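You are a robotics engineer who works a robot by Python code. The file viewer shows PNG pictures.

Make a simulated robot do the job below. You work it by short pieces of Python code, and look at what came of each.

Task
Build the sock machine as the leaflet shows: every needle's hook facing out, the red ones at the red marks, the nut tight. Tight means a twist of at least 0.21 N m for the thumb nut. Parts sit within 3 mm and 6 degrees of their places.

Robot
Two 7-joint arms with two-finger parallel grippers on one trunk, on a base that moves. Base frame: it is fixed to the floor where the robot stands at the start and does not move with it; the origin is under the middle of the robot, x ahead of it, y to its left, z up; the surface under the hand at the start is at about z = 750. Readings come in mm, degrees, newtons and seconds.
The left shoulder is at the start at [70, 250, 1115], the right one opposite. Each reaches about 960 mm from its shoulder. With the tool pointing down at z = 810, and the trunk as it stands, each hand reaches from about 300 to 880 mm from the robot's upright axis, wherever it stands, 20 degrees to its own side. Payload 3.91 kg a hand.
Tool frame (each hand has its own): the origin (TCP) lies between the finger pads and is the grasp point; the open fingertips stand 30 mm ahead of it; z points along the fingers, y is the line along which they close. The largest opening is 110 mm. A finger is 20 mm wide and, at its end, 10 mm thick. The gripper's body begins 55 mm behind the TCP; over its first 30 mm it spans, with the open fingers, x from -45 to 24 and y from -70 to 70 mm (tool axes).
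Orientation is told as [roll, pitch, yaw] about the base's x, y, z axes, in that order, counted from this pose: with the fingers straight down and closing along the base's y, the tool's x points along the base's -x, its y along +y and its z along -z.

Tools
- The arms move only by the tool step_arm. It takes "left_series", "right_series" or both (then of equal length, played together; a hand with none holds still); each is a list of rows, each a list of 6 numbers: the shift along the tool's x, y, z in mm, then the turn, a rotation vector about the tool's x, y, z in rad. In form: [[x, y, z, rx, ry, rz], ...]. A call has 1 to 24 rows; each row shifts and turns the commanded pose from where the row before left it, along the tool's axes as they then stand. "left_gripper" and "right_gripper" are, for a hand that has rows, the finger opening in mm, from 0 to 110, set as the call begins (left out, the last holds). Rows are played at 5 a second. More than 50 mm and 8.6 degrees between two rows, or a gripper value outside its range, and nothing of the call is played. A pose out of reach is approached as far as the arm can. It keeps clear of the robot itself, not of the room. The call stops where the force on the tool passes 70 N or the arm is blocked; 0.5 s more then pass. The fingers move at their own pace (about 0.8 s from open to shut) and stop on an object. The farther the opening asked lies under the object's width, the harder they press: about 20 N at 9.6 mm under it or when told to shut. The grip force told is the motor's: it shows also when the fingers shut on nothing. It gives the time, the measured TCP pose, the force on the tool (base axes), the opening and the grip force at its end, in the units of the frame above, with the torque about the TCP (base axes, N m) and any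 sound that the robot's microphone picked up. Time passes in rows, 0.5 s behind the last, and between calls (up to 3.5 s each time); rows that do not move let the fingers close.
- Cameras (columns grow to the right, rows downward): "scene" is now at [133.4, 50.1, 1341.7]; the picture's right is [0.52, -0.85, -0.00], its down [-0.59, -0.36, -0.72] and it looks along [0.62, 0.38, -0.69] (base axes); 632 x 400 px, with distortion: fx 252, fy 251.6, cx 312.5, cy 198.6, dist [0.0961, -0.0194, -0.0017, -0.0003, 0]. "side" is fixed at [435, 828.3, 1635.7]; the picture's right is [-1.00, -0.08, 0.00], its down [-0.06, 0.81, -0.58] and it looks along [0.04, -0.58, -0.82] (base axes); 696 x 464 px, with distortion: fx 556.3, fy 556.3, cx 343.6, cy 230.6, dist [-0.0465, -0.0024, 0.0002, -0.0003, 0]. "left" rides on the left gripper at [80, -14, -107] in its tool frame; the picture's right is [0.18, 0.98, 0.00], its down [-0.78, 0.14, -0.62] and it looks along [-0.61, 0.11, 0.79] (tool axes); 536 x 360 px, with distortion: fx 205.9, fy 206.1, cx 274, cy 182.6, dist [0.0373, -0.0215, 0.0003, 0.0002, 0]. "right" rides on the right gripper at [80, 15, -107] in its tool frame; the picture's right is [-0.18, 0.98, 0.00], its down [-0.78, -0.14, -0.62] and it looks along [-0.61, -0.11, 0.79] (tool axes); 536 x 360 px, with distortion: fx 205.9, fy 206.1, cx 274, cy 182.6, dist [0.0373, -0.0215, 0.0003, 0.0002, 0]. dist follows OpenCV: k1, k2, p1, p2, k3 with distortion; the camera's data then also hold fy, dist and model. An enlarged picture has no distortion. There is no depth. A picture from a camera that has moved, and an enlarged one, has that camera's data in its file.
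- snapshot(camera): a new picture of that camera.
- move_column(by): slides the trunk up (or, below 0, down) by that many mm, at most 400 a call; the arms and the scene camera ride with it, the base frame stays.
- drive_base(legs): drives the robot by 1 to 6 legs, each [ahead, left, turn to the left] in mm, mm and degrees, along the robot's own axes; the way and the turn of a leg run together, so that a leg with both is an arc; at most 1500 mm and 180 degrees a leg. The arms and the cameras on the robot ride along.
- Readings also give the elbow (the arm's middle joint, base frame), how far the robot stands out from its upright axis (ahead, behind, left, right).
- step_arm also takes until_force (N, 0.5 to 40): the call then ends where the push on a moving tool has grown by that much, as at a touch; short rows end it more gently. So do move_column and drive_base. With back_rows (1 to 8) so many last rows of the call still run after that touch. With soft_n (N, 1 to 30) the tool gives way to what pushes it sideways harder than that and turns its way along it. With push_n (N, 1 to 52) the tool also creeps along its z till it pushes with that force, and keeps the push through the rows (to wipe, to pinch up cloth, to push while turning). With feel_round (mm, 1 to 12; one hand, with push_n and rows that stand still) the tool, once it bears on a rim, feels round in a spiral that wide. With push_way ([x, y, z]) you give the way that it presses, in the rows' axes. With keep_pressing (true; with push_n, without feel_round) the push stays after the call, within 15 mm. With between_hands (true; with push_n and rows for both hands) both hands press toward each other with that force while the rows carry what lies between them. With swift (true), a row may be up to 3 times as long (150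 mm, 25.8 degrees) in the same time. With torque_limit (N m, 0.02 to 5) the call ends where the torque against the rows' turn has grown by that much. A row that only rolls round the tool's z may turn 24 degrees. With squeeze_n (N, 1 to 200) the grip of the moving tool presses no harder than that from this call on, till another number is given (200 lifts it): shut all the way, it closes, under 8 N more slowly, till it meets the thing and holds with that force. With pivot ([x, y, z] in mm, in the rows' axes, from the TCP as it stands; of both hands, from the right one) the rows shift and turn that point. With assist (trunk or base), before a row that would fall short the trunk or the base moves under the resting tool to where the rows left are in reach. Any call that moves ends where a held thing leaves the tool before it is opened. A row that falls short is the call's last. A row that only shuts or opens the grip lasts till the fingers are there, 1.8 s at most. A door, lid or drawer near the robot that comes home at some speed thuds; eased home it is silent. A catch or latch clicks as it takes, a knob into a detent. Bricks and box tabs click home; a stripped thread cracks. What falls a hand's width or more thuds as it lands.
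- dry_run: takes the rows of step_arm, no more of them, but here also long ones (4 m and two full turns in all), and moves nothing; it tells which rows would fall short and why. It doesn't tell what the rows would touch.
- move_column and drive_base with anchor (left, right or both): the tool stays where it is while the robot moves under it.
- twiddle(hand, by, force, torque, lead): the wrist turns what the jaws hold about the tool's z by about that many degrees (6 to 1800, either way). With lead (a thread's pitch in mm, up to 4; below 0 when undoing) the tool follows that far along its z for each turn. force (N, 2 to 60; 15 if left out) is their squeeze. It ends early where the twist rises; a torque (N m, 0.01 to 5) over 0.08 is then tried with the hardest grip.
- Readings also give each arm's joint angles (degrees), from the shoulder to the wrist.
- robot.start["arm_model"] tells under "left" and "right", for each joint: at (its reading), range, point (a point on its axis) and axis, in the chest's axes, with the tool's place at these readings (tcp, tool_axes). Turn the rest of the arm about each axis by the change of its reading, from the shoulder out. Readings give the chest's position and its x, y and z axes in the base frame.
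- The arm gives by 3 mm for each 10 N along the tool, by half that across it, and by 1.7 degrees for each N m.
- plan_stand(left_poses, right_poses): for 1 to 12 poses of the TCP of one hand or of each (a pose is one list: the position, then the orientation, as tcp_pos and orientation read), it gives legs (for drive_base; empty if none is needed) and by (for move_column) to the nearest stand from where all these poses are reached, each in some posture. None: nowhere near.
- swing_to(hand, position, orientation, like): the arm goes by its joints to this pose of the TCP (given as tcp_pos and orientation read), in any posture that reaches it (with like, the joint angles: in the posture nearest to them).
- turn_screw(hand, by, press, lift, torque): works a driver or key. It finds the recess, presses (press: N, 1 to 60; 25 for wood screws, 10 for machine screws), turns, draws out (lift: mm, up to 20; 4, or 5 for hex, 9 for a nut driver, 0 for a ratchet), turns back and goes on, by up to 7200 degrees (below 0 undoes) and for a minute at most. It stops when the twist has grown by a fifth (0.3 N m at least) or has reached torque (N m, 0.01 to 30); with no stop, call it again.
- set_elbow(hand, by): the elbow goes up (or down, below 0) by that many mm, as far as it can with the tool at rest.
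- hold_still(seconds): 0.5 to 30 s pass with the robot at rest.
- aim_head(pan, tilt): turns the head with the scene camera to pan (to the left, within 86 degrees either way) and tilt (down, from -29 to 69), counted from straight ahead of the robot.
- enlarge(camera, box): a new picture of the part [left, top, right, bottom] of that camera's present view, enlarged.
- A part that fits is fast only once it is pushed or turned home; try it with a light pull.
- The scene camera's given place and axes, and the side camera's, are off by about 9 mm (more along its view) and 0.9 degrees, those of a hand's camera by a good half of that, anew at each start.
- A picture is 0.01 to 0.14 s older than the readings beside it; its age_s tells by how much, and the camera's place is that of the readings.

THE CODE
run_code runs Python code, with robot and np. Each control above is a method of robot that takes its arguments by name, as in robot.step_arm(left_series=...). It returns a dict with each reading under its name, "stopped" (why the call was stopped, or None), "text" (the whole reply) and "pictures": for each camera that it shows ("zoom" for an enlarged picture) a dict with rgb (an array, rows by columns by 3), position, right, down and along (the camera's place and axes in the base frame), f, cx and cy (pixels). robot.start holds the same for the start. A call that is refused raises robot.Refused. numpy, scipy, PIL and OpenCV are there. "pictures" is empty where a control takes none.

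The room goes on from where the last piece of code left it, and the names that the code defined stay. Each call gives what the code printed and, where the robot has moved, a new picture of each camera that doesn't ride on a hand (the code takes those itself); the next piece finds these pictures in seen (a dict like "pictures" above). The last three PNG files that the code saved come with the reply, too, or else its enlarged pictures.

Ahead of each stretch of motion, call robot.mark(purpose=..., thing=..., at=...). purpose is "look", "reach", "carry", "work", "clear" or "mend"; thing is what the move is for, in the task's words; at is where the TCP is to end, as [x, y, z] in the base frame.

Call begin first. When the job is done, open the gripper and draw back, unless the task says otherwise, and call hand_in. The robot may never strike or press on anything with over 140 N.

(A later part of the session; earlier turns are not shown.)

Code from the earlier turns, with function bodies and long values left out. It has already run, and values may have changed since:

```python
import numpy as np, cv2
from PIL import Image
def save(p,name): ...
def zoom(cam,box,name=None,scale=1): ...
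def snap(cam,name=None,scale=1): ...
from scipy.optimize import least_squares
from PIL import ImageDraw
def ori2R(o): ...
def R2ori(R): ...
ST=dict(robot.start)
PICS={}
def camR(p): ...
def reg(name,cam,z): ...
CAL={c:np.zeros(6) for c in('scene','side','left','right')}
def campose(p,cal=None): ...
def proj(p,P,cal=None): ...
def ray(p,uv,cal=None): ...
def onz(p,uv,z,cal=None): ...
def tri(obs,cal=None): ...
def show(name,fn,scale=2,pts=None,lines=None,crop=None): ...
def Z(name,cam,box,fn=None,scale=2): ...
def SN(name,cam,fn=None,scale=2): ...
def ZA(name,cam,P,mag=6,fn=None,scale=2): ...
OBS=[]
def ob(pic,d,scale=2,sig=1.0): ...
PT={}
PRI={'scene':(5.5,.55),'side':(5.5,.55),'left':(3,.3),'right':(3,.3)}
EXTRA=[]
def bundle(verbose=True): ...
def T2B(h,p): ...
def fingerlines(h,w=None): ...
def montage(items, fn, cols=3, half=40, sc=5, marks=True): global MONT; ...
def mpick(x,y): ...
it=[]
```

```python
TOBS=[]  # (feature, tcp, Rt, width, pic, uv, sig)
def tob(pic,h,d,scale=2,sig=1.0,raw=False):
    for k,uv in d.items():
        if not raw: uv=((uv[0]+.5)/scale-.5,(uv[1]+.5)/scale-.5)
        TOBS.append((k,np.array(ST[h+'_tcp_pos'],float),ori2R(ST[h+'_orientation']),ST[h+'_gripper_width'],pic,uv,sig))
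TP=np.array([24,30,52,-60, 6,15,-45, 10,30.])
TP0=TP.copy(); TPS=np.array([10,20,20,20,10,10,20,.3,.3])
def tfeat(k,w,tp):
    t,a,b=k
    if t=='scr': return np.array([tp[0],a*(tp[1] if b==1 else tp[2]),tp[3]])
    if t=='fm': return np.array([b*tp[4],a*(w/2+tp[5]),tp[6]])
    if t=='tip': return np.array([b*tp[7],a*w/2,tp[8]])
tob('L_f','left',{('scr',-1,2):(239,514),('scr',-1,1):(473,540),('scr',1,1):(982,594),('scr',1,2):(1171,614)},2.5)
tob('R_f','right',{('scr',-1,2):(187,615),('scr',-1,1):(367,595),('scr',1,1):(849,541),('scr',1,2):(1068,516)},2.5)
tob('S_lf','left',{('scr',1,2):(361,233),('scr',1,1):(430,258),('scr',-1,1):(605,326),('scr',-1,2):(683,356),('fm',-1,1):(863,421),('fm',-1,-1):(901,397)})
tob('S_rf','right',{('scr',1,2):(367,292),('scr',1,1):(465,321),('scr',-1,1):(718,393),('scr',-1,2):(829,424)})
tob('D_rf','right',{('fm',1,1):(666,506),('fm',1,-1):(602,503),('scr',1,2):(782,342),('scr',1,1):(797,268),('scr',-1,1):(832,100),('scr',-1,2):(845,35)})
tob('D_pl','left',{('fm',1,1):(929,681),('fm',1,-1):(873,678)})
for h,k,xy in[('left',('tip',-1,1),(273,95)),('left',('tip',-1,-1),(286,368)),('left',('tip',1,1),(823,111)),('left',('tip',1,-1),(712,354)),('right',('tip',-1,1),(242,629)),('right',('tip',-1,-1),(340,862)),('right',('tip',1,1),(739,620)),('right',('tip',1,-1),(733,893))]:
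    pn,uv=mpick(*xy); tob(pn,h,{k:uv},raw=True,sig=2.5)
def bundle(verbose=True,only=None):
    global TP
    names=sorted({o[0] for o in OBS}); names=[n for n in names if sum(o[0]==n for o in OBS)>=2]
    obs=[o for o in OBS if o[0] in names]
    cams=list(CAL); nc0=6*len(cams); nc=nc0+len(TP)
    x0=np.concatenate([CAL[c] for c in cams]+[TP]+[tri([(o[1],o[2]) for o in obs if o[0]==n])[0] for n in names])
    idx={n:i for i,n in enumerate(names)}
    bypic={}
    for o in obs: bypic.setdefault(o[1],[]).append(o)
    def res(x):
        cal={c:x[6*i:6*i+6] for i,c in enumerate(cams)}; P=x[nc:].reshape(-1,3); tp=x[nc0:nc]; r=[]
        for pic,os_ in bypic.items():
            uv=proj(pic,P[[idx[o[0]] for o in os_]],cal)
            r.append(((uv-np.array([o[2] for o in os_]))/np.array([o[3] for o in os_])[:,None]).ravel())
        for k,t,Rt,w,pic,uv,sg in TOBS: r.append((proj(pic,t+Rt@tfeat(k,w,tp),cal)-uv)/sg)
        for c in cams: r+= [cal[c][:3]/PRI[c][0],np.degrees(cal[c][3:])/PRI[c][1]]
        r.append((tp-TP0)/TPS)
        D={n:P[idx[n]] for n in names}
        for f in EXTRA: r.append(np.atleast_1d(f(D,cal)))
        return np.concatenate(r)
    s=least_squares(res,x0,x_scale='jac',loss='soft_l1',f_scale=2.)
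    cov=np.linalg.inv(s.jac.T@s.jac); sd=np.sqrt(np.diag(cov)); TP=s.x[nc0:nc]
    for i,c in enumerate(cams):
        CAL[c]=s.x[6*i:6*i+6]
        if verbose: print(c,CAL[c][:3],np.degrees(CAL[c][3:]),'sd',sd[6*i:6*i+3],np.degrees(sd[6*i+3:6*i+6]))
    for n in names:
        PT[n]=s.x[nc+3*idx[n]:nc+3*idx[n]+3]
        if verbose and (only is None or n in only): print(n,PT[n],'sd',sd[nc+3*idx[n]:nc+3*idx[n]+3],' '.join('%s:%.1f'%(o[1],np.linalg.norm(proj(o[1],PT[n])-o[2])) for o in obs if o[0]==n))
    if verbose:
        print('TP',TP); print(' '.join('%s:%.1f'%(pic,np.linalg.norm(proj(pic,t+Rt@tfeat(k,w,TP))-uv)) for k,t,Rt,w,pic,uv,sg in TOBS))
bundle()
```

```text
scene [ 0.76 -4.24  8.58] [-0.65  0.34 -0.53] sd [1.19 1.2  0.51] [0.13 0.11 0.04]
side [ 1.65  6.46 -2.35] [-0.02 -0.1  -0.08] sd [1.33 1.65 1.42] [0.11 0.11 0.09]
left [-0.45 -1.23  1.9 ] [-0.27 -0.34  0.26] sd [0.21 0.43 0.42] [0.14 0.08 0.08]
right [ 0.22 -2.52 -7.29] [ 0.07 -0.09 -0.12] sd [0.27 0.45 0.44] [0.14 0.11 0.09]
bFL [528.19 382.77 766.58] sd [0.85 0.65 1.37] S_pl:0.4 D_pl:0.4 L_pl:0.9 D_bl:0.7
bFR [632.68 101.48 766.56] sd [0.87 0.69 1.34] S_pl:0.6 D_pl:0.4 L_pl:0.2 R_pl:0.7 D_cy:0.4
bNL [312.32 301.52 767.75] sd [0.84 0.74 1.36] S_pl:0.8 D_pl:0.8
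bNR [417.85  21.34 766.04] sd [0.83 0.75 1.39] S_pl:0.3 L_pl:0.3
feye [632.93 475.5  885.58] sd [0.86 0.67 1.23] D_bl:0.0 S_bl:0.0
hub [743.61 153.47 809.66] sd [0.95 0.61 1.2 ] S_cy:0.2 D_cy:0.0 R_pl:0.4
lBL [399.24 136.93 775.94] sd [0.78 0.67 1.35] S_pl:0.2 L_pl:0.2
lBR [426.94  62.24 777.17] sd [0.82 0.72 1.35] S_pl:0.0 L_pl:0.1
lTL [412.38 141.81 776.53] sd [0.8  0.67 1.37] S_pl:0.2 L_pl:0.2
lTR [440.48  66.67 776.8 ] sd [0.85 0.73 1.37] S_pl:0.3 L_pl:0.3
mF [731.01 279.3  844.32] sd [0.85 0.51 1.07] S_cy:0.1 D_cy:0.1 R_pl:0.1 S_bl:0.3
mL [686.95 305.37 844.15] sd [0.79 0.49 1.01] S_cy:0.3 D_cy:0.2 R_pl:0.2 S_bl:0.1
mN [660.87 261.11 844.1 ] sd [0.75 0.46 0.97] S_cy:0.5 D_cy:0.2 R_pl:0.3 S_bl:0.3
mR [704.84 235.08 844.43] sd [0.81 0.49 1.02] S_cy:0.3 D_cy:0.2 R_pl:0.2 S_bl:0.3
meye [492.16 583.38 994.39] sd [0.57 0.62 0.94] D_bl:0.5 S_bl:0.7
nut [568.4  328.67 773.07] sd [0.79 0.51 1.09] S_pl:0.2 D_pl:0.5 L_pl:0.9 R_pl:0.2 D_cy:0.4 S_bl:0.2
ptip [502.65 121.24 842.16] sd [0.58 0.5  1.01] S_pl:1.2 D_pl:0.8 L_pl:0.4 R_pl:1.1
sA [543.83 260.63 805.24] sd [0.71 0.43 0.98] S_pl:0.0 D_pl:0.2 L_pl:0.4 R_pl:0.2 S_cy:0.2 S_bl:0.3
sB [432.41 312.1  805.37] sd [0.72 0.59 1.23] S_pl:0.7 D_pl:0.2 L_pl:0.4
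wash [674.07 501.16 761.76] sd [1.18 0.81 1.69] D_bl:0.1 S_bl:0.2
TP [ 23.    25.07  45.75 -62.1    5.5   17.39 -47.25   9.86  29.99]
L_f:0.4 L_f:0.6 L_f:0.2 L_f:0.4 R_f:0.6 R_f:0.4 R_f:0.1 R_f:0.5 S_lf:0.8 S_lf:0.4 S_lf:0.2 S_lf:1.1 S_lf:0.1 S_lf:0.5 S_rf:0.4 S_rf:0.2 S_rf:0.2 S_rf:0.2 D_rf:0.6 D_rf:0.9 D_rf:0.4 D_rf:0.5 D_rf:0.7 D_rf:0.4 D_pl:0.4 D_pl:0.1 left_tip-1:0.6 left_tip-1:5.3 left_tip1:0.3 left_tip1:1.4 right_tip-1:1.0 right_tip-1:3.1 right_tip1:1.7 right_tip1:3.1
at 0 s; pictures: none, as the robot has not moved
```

```python
def d2(uv,scale=2): return ((uv[0]+.5)/scale-.5,(uv[1]+.5)/scale-.5)
def circ(c,r,z,n=72): 
    a=np.linspace(0,2*np.pi,n+1); return np.stack([c[0]+r*np.cos(a),c[1]+r*np.sin(a),np.full(n+1,z)],1)
def edgepts(pic,c,r,z,arc=None,w=6,n=120,thr=6):
    p=PICS[pic]; img=cv2.GaussianBlur(p['rgb'].astype(np.float32),(0,0),0.8); out=[]
    from scipy.ndimage import map_coordinates
    for a in np.radians(np.linspace(*(arc or (0,360)),n,endpoint=False)):
        e=np.array([np.cos(a),np.sin(a),0]); t=np.array([-e[1],e[0],0]); P=np.array([c[0],c[1],z])+r*e
        uv=proj(p,P); tt=proj(p,P+.1*t)-uv; nn=np.array([tt[1],-tt[0]]); nn/=np.linalg.norm(nn)
        s=np.arange(-w,w+.01,.25); q=uv+s[:,None]*nn
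        if q.min()<1 or q[:,0].max()>img.shape[1]-2 or q[:,1].max()>img.shape[0]-2: continue
        v=np.stack([map_coordinates(img[...,k],[q[:,1],q[:,0]],order=1) for k in range(3)],1)
        g=np.linalg.norm(v[4:]-v[:-4],axis=1); i=np.argmax(g)
        if g[i]<thr or i==0 or i==len(g)-1: continue
        m=slice(max(i-4,0),i+5); ww=np.clip(g[m]-g[i]*.6,0,None); out.append(uv+nn*np.sum(ww*s[2:-2][m])/ww.sum())
    return np.array(out)
def fitcirc(pics,c,r,z,fixz=False,fixr=False,fixc=False,ws=(7,4,2.5),verbose=True):
    x=np.array([c[0],c[1],z,r],float); free=[i for i in range(4) if not((i==2 and fixz) or (i==3 and fixr) or (i<2 and fixc))]
    pics=[(p,None) if isinstance(p,str) else p for p in pics]
    for w in ws:
        E=[]
        for pn,arc in pics:
            e=edgepts(pn,x[:2],x[3],x[2],arc,w); rs=[ray(pn,uv) for uv in e]
            if len(rs): E.append((rs[0][0],np.array([q[1] for q in rs])))
        def res(y):
            xx=x.copy(); xx[free]=y
            return np.concatenate([np.linalg.norm((o+D*((xx[2]-o[2])/D[:,2])[:,None])[:,:2]-xx[:2],axis=1)-xx[3] for o,D in E])
        s=least_squares(res,x[free],loss='cauchy',f_scale=.2); x[free]=s.x
    if verbose: print('circle c',x[:2],'z %.2f r %.2f'%(x[2],x[3]),'med %.2f n %d'%(np.median(abs(s.fun)),len(s.fun)))
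    return x
CY=np.mean([PT[k] for k in('mF','mL','mN','mR')],0); print(CY)
for uv in[(890,425),(436,478),(512,470),(815,435),(651,278),(676,638)]: print(np.linalg.norm(onz('D_cy',d2(uv),CY[2])-CY))
fitcirc(['D_cy','S_cy','R_pl'],CY,32,CY[2]); fitcirc(['D_cy','S_cy','R_pl'],CY,48,CY[2])
# blue shell
print(tri([('D_bl',d2((738,278))),('S_bl',d2((440,514))),('L_f',d2((738,269),2.5))]))
print(tri([('R_f',d2((541,141),2.5)),('D0',(275,133)),('S0',(434,248))]))
Z('S_or','scene',[385,215,490,285],'a.png'); Z('D_or','side',[215,95,331,172],'b.png')
Z('L_nd','left',[200,0,400,134],'c.png',2.5)
```

```text
[695.92 270.22 844.25]
47.90253934227321
47.72455609107877
31.82442895561836
31.98354658931733
48.265366778315965
48.232789823545495
circle c [696.11 270.27] z 844.06 r 31.78 med 0.09 n 327
circle c [696.01 270.17] z 844.17 r 48.00 med 0.10 n 304
(array([526.24, 479.3 , 815.12]), [0.6, 1.37, 1.74])
(array([646.3 , -16.6 , 775.29]), [5.34, 3.43, 2.58])
at 0 s; pictures: a.png, b.png, c.png
```

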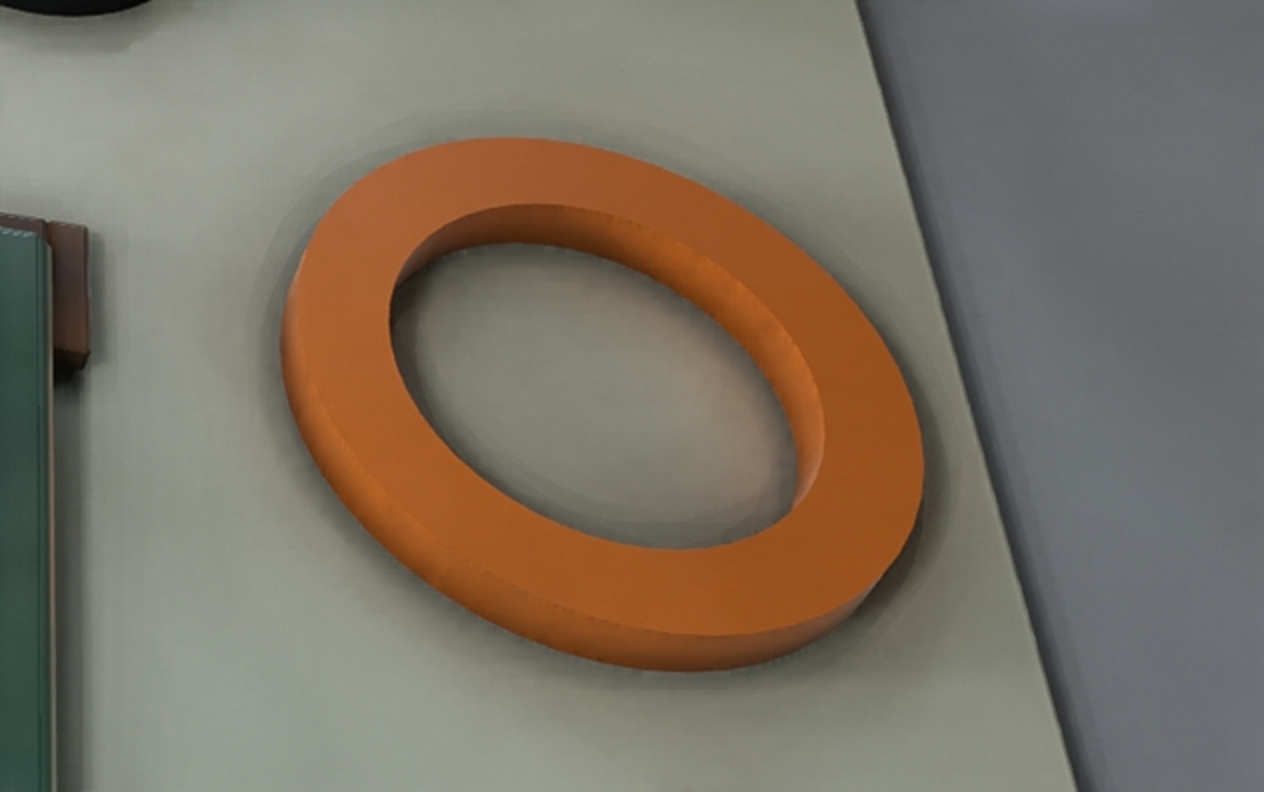

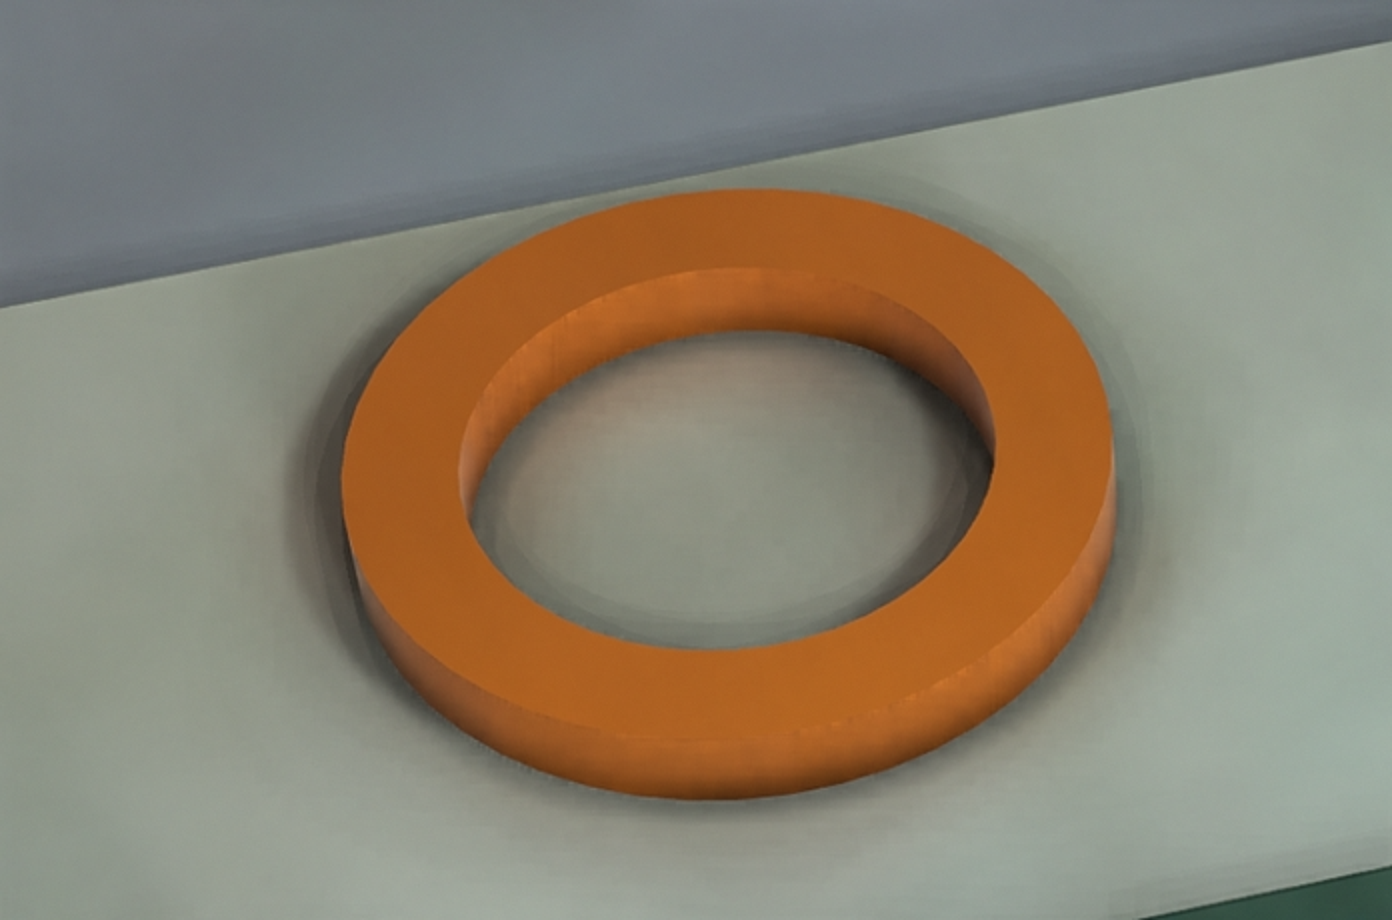

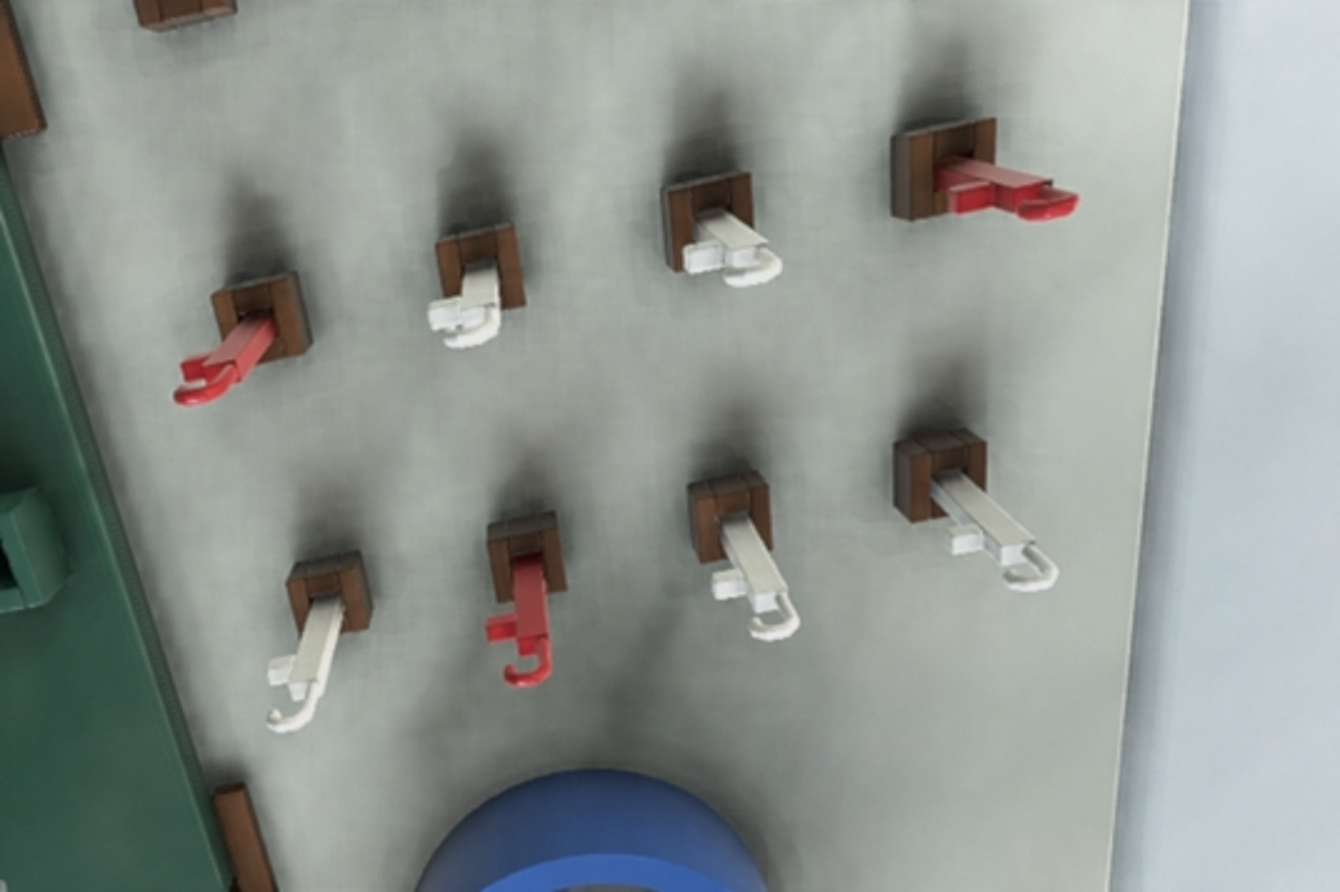

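```python
def c3(pic,uvs,z,scale=2):
    P=np.array([onz(pic,d2(uv,scale),z)[:2] for uv in uvs]); A=np.c_[2*P,np.ones(len(P))]; s=np.linalg.lstsq(A,(P**2).sum(1),rcond=None)[0]
    return s[:2],np.sqrt(s[2]+s[:2]@s[:2])
for z in (772,776):
    print(z,c3('D_or',[(342,480),(750,188),(1113,440),(700,742)],z),c3('S_or',[(520,138),(924,465),(700,636),(300,270)],z), c3('D_or',[(459,475),(740,267),(996,445),(710,651)],z))
for z in (812,816):
    print(z,c3('D_bl',[(549,290),(740,103),(927,270),(740,456)],z),c3('S_bl',[(286,530),(460,412),(594,495),(420,620)],z), c3('D_bl',[(577,290),(740,128),(899,270)],z))
Z('S_n1','scene',[160,200,230,290],'a.png'); Z('S_n2','scene',[205,205,275,290],'b.png'); Z('D_nd','side',[350,265,480,410],'c.png')
```

```text
772 (array([649.51, -20.46]), np.float64(70.68192982425525)) (array([652.48, -17.74]), np.float64(70.47816162647737)) (array([649.64, -20.74]), np.float64(49.14271267344811))
776 (array([648.5 , -16.49]), np.float64(70.35389646095967)) (array([648.87, -17.23]), np.float64(69.98083783515801)) (array([648.63, -16.77]), np.float64(48.91464236807862))
812 (array([527.09, 476.77]), np.float64(57.529070718491745)) (array([531.94, 483.94]), np.float64(57.78238410288223)) (array([527.11, 476.89]), np.float64(48.96394613050374))
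816 (array([526.63, 478.52]), np.float64(57.24908544184963)) (array([528.98, 480.68]), np.float64(57.34369105960155)) (array([526.65, 478.63]), np.float64(48.72564601838104))
at 0 s; pictures: a.png, b.png, c.png
```

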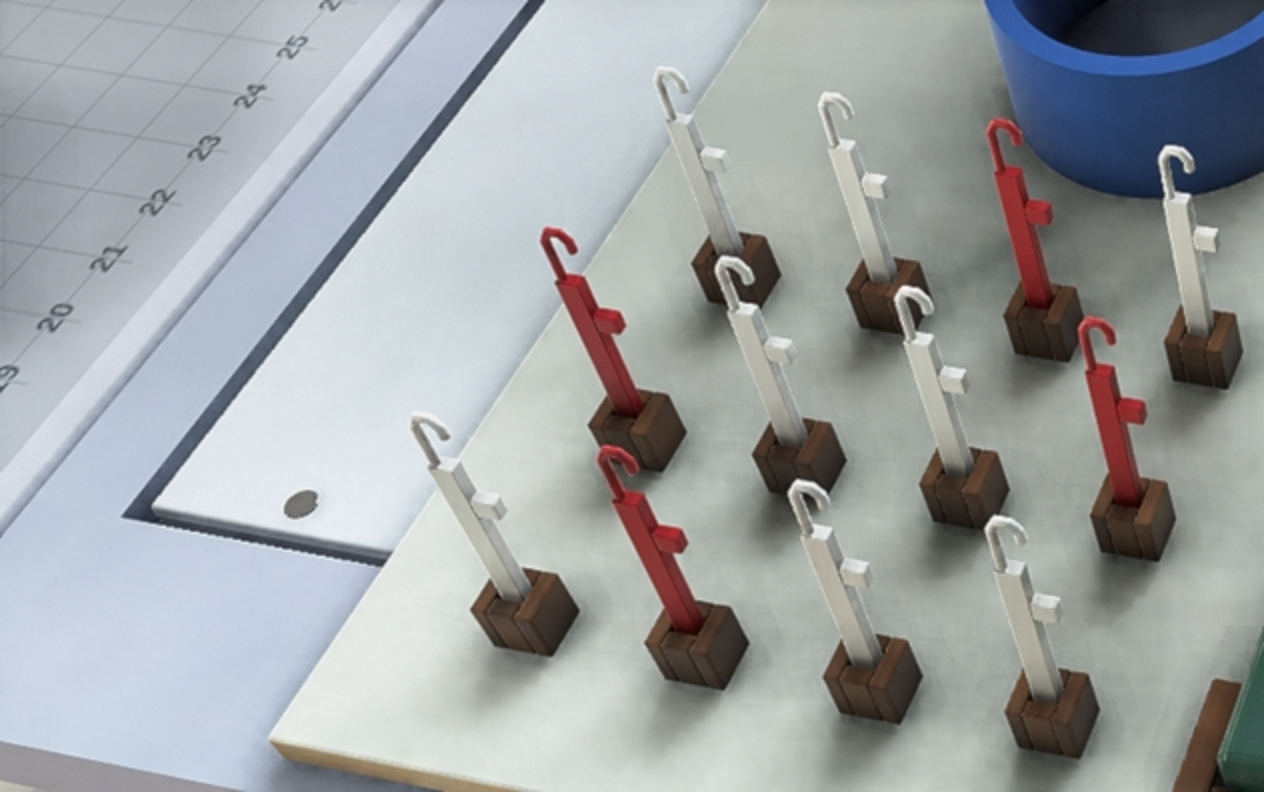

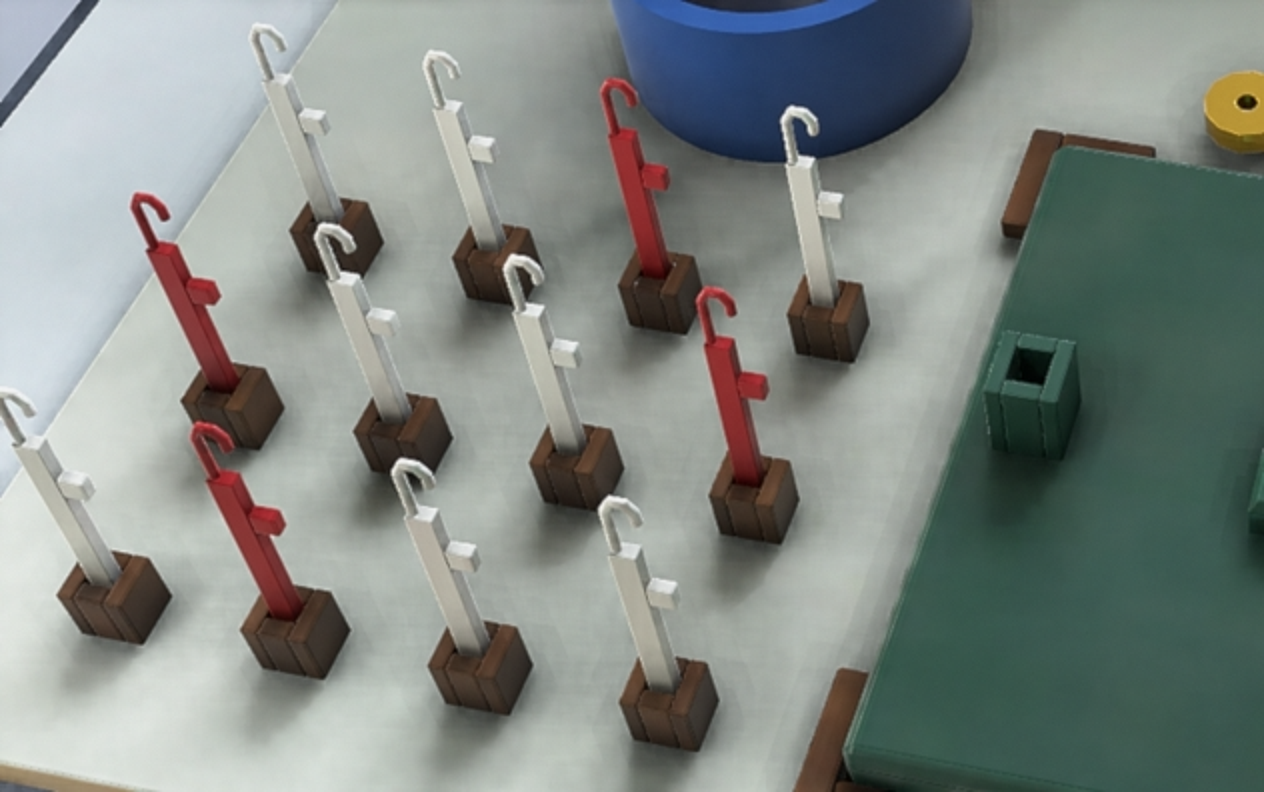

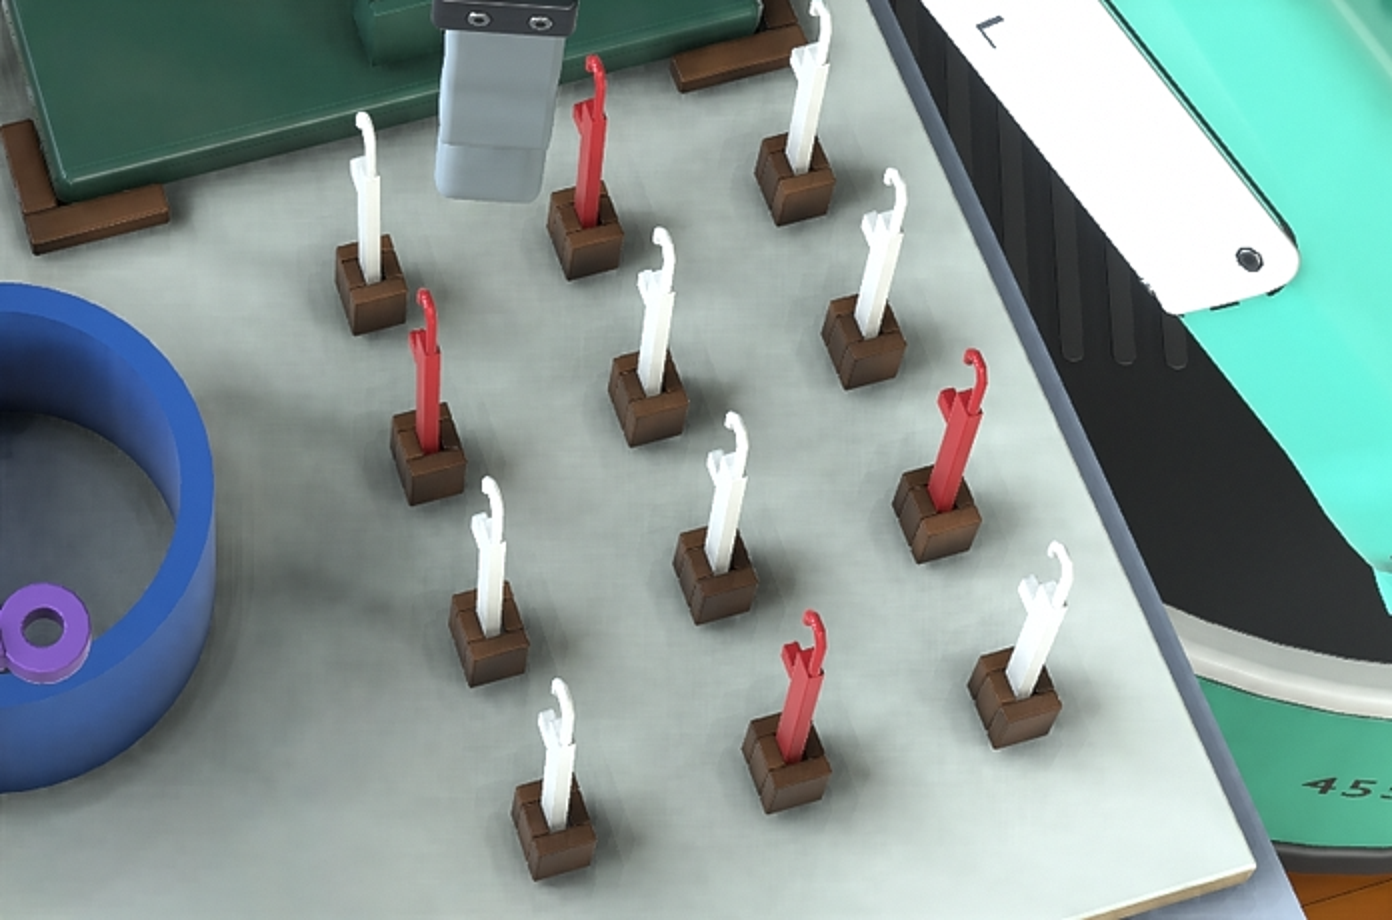

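```python
print('ring'); OR=fitcirc(['D_or','S_or','R_f'],(648.6,-16.8),70,775.8); fitcirc(['D_or','S_or','R_f'],OR[:2],49,OR[2])
print('ring bottom'); fitcirc([('D_or',(40,140)),('S_or',(130,230))],OR[:2],OR[3],760,fixr=True,fixc=True)
print('shell'); BL=fitcirc(['D_bl','S_bl','L_f'],(526.5,479.3),57,818); fitcirc(['D_bl','S_bl','L_f'],BL[:2],48.6,BL[2])
print('shell bottom'); fitcirc([('D_bl',(60,140)),('S_bl',(180,270))],BL[:2],BL[3],760,fixr=True,fixc=True)
print('cyl bottom'); fitcirc([('D_cy',(60,160)),('S_cy',(150,250))],CY[:2],48,760,fixr=True,fixc=True)
print('hub'); HB=fitcirc(['D_cy','S_cy','right_tip1'],PT['hub'][:2],4.6,PT['hub'][2],ws=(3,2)); fitcirc(['D_cy','S_cy','right_tip1'],PT['hub'][:2],10,PT['hub'][2],ws=(4,2))
for z in (772,776): print(c3('S_cy',[(652,490),(790,391),(998,530),(850,631)],z),c3('D_cy',[(431,240),(640,78),(812,200)],z))
print('knob',tri([('S_cy',d2((733,373))),('D_cy',d2((540,263)))]))
print('nut'); fitcirc(['D_pl','S_bl','left_tip-1','R_pl'],PT['nut'][:2],12,PT['nut'][2],ws=(4,2));fitcirc(['D_pl','S_bl','left_tip-1','R_pl'],PT['nut'][:2],2.8,PT['nut'][2],ws=(3,2))
ZA('D_wa','side',PT['wash']);ZA('S_wa','scene',PT['wash']);ZA('R_wa','right',PT['wash'])
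print('washer'); fitcirc(['D_wa','S_wa'],PT['wash'][:2],11,PT['wash'][2],ws=(4,2));fitcirc(['D_wa','S_wa'],PT['wash'][:2],2.8,PT['wash'][2],ws=(3,2))
ZA('L_n','left',(410,390,800)); ZA('S_n','scene',(410,390,800));ZA('D_n','side',(410,390,800))
montage([('D_wa',proj('D_wa',PT['wash'])),('S_wa',proj('S_wa',PT['wash'])),('R_wa',proj('R_wa',PT['wash']))],'a.png',half=45,sc=5)
show('L_n','b.png',2.5); show('S_n','c.png',2)
```

```text
ring
circle c [648.93 -17.02] z 775.95 r 70.05 med 0.16 n 295
circle c [649.3  -17.19] z 775.81 r 48.64 med 0.20 n 308
ring bottom
circle c [648.93 -17.02] z 759.82 r 70.05 med 0.22 n 240
shell
circle c [526.75 479.5 ] z 818.52 r 57.06 med 0.13 n 350
circle c [526.68 479.45] z 818.76 r 48.69 med 0.14 n 334
shell bottom
circle c [526.75 479.5 ] z 758.54 r 57.06 med 0.19 n 233
cyl bottom
circle c [695.92 270.22] z 758.79 r 48.00 med 0.14 n 173
hub
circle c [743.74 153.35] z 809.71 r 5.47 med 0.17 n 351
circle c [743.98 153.43] z 809.75 r 10.83 med 0.23 n 305
(array([746.67, 153.86]), np.float64(45.1615526377942)) (array([744.22, 150.96]), np.float64(45.391257641690174))
(array([742.4 , 153.16]), np.float64(44.84287357377294)) (array([742.77, 154.14]), np.float64(45.180597760913926))
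knob (array([750.61, 186.92, 800.52]), [0.51, 0.51])
nut
circle c [568.48 328.66] z 772.74 r 13.50 med 0.21 n 387
circle c [568.65 329.03] z 772.68 r 3.02 med 0.12 n 394
washer
circle c [673.67 501.27] z 761.52 r 12.01 med 0.04 n 192
circle c [673.71 501.27] z 761.53 r 3.37 med 0.10 n 240
at 0 s; pictures: a.png, b.png, c.png
```

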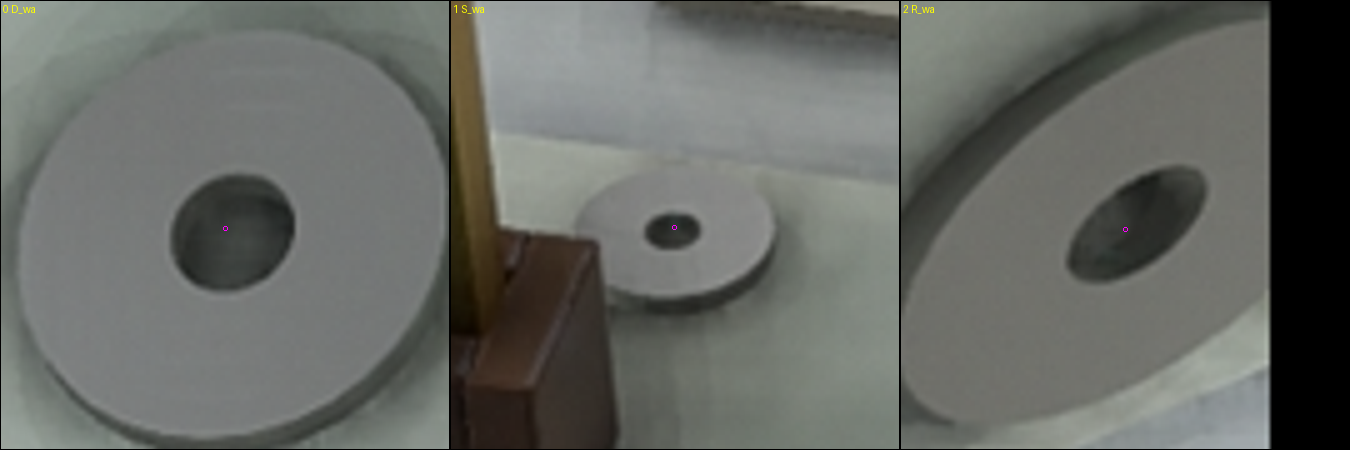

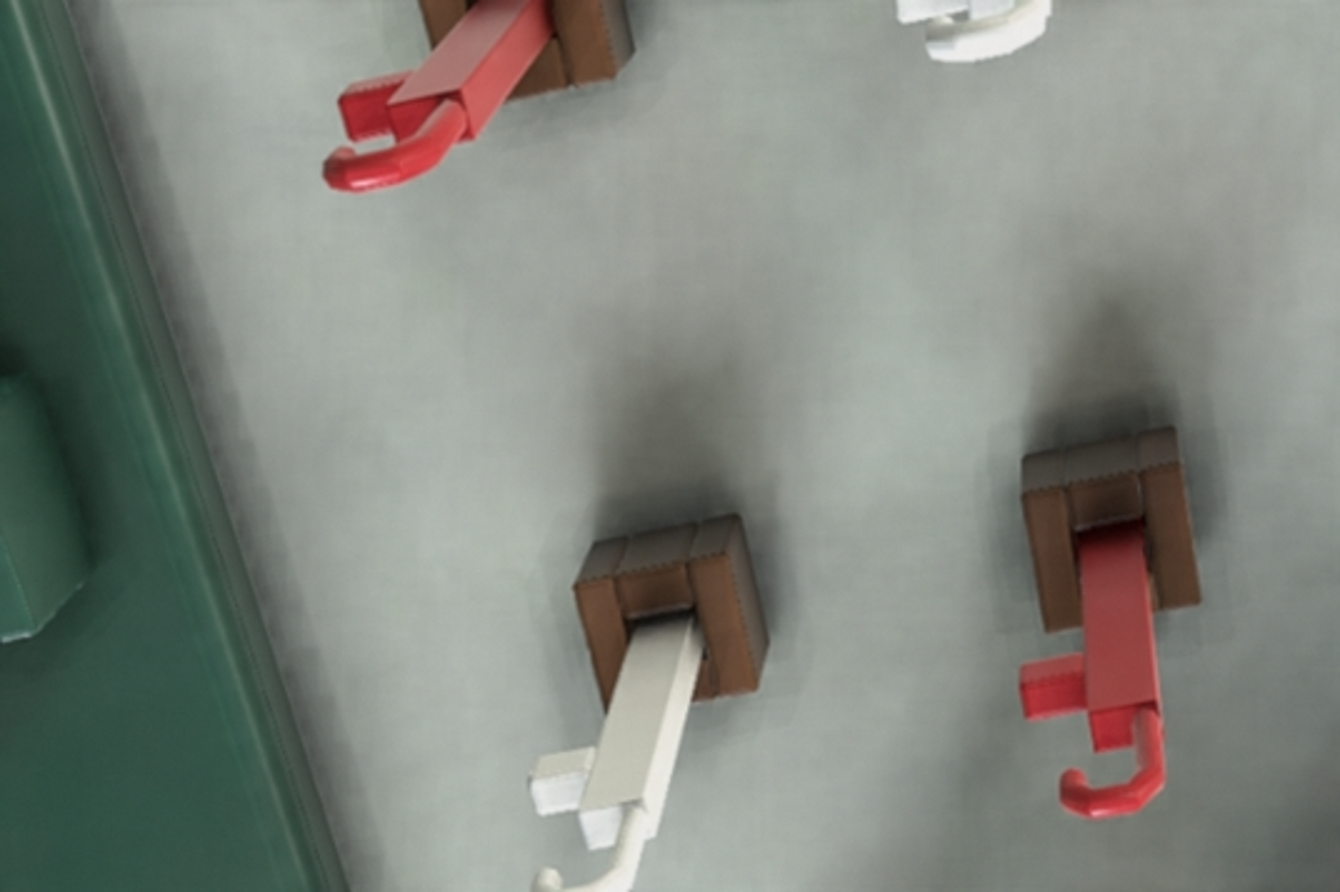

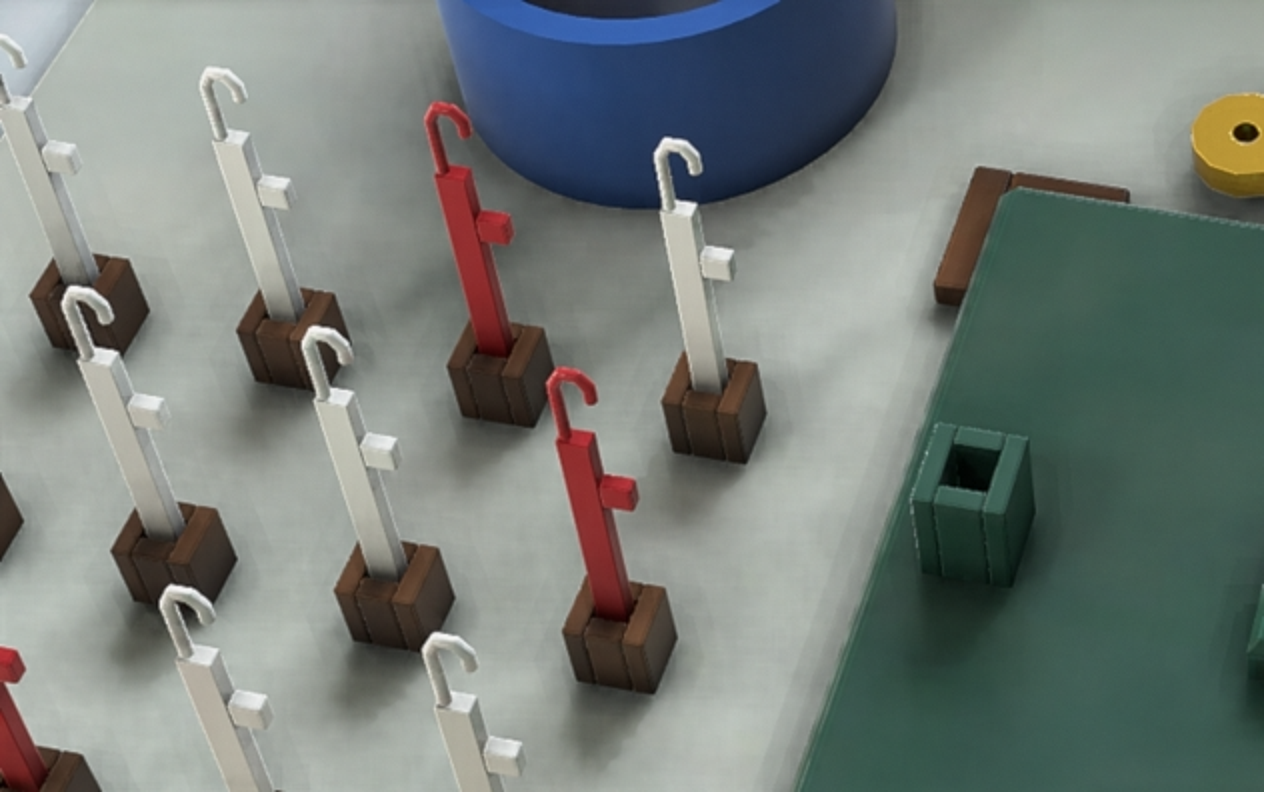

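```python
TH=20.5
def uvv(th): t=np.radians(th); return np.array([np.cos(t),np.sin(t),0]),np.array([-np.sin(t),np.cos(t),0])
U,V=uvv(TH); EZ=np.array([0,0,1.]); C0=np.array([462.8,230.3,0])
def toP(X): X=np.array(X); return np.array([(X-C0)@U,(X-C0)@V,X[2]])
def frP(p): return C0+p[0]*U+p[1]*V+p[2]*EZ
def tt(n,a,b):
    X,e=tri([('L_n',d2(a,2.5)),('S_n',d2(b))]); print(n,toP(X),e)
tt('top near -v',(1089,710),(465,180)); tt('top near +v',(1158,703),(435,177)); tt('top far -v',(1095,751),(471,167))
tt('butt top near',(1020,690),(506,226)); tt('butt bot near',(1023,664),(509,245)); tt('butt top far',(1024,719),(511,214))
tt('apex',(1115,805),(446,106)); tt('hooktip',(1074,780),(466,133))
tt('hold near+v',(1180,461),(447,366)); tt('hold near-v',(1023,493),(524,375)); tt('hold far-v',(1045,632),(544,326))
# boss
for n,a,b in[('FL',(535,270),(737,468)),('FR',(637,287),(648,488)),('NR',(621,375),(594,383)),('NL',(517,358),(680,364))]:
    X,e=tri([('S_pl',d2(a)),('L_pl',d2(b))]); print('boss',n,toP(X),e)
print('post base',toP(tri([('S_pl',d2((881,394))),('D_pl',d2((625,207)))])[0]))
print('post shoulder',toP(tri([('S_pl',d2((901,317))),('D_pl',d2((623,112)))])[0]))
for k in('sA','sB','ptip','feye','meye','wash','nut','bFL','bNR'): print(k,toP(PT[k]))
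# slot
for uv in[(855,420),(856,437),(888,417),(889,433)]:
    X=onz('D_cy',d2(uv),CY[2])-CY; u_,v_=uvv(14.4); print('slot',X@u_,X@v_)
X,e=tri([('S_cy',d2((324,534))),('R_pl',d2((640,441)))]); print('slot bottom',X,e)
ZA('S_bo','scene',frP((0,0,785)),fn='a.png'); ZA('L_bo','left',frP((0,0,785)),fn='b.png');ZA('R_cy','right',CY-[0,0,30],mag=4,fn='c.png')
```

```text
top near -v [ 30.65 208.01 836.28] [0.19, 0.19]
top near +v [ 31.2  215.05 835.39] [0.57, 0.57]
top far -v [ 34.44 208.01 836.48] [0.33, 0.33]
butt top near [ 31.06 201.04 822.15] [0.51, 0.51]
butt bot near [ 30.34 201.34 816.17] [0.31, 0.31]
butt top far [ 33.78 200.88 823.05] [0.4, 0.4]
apex [ 33.97 209.72 856.4 ] [0.2, 0.2]
hooktip [ 32.97 206.04 849.65] [0.25, 0.25]
hold near+v [ 22.43 220.46 777.43] [0.41, 0.41]
hold near-v [ 22.77 202.25 777.77] [0.16, 0.16]
hold far-v [ 37.09 202.35 778.55] [0.37, 0.37]
boss FL [ 21.84  21.24 786.59] [0.04, 0.04]
boss FR [ 21.44 -19.81 788.45] [0.85, 0.85]
boss NR [-20.23 -19.13 788.64] [0.81, 0.81]
boss NL [-20.62  19.92 789.35] [0.37, 0.37]
post base [  -1.15 -116.01  776.42]
post shoulder [  -0.78 -115.67  826.73]
sA [ 86.52   0.03 805.24]
sB [  0.18  87.26 805.37]
ptip [  -0.86 -116.11  842.16]
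feye [245.23 170.09 885.58]
meye [151.15 320.43 994.39]
wash [292.75 179.72 761.76]
nut [133.36  55.16 773.07]
bFL [114.64 119.91 766.58]
bNR [-115.28 -179.99  766.04]
slot -40.63725624582168 -1.7929762593544942
slot -40.534988763460575 2.776526387763878
slot -47.63120962683961 -1.3857445000071453
slot -47.529811945590474 2.9187563873478912
slot bottom [645.08 255.04 797.28] [2.09, 2.09]
at 0 s; pictures: a.png, b.png, c.png
```

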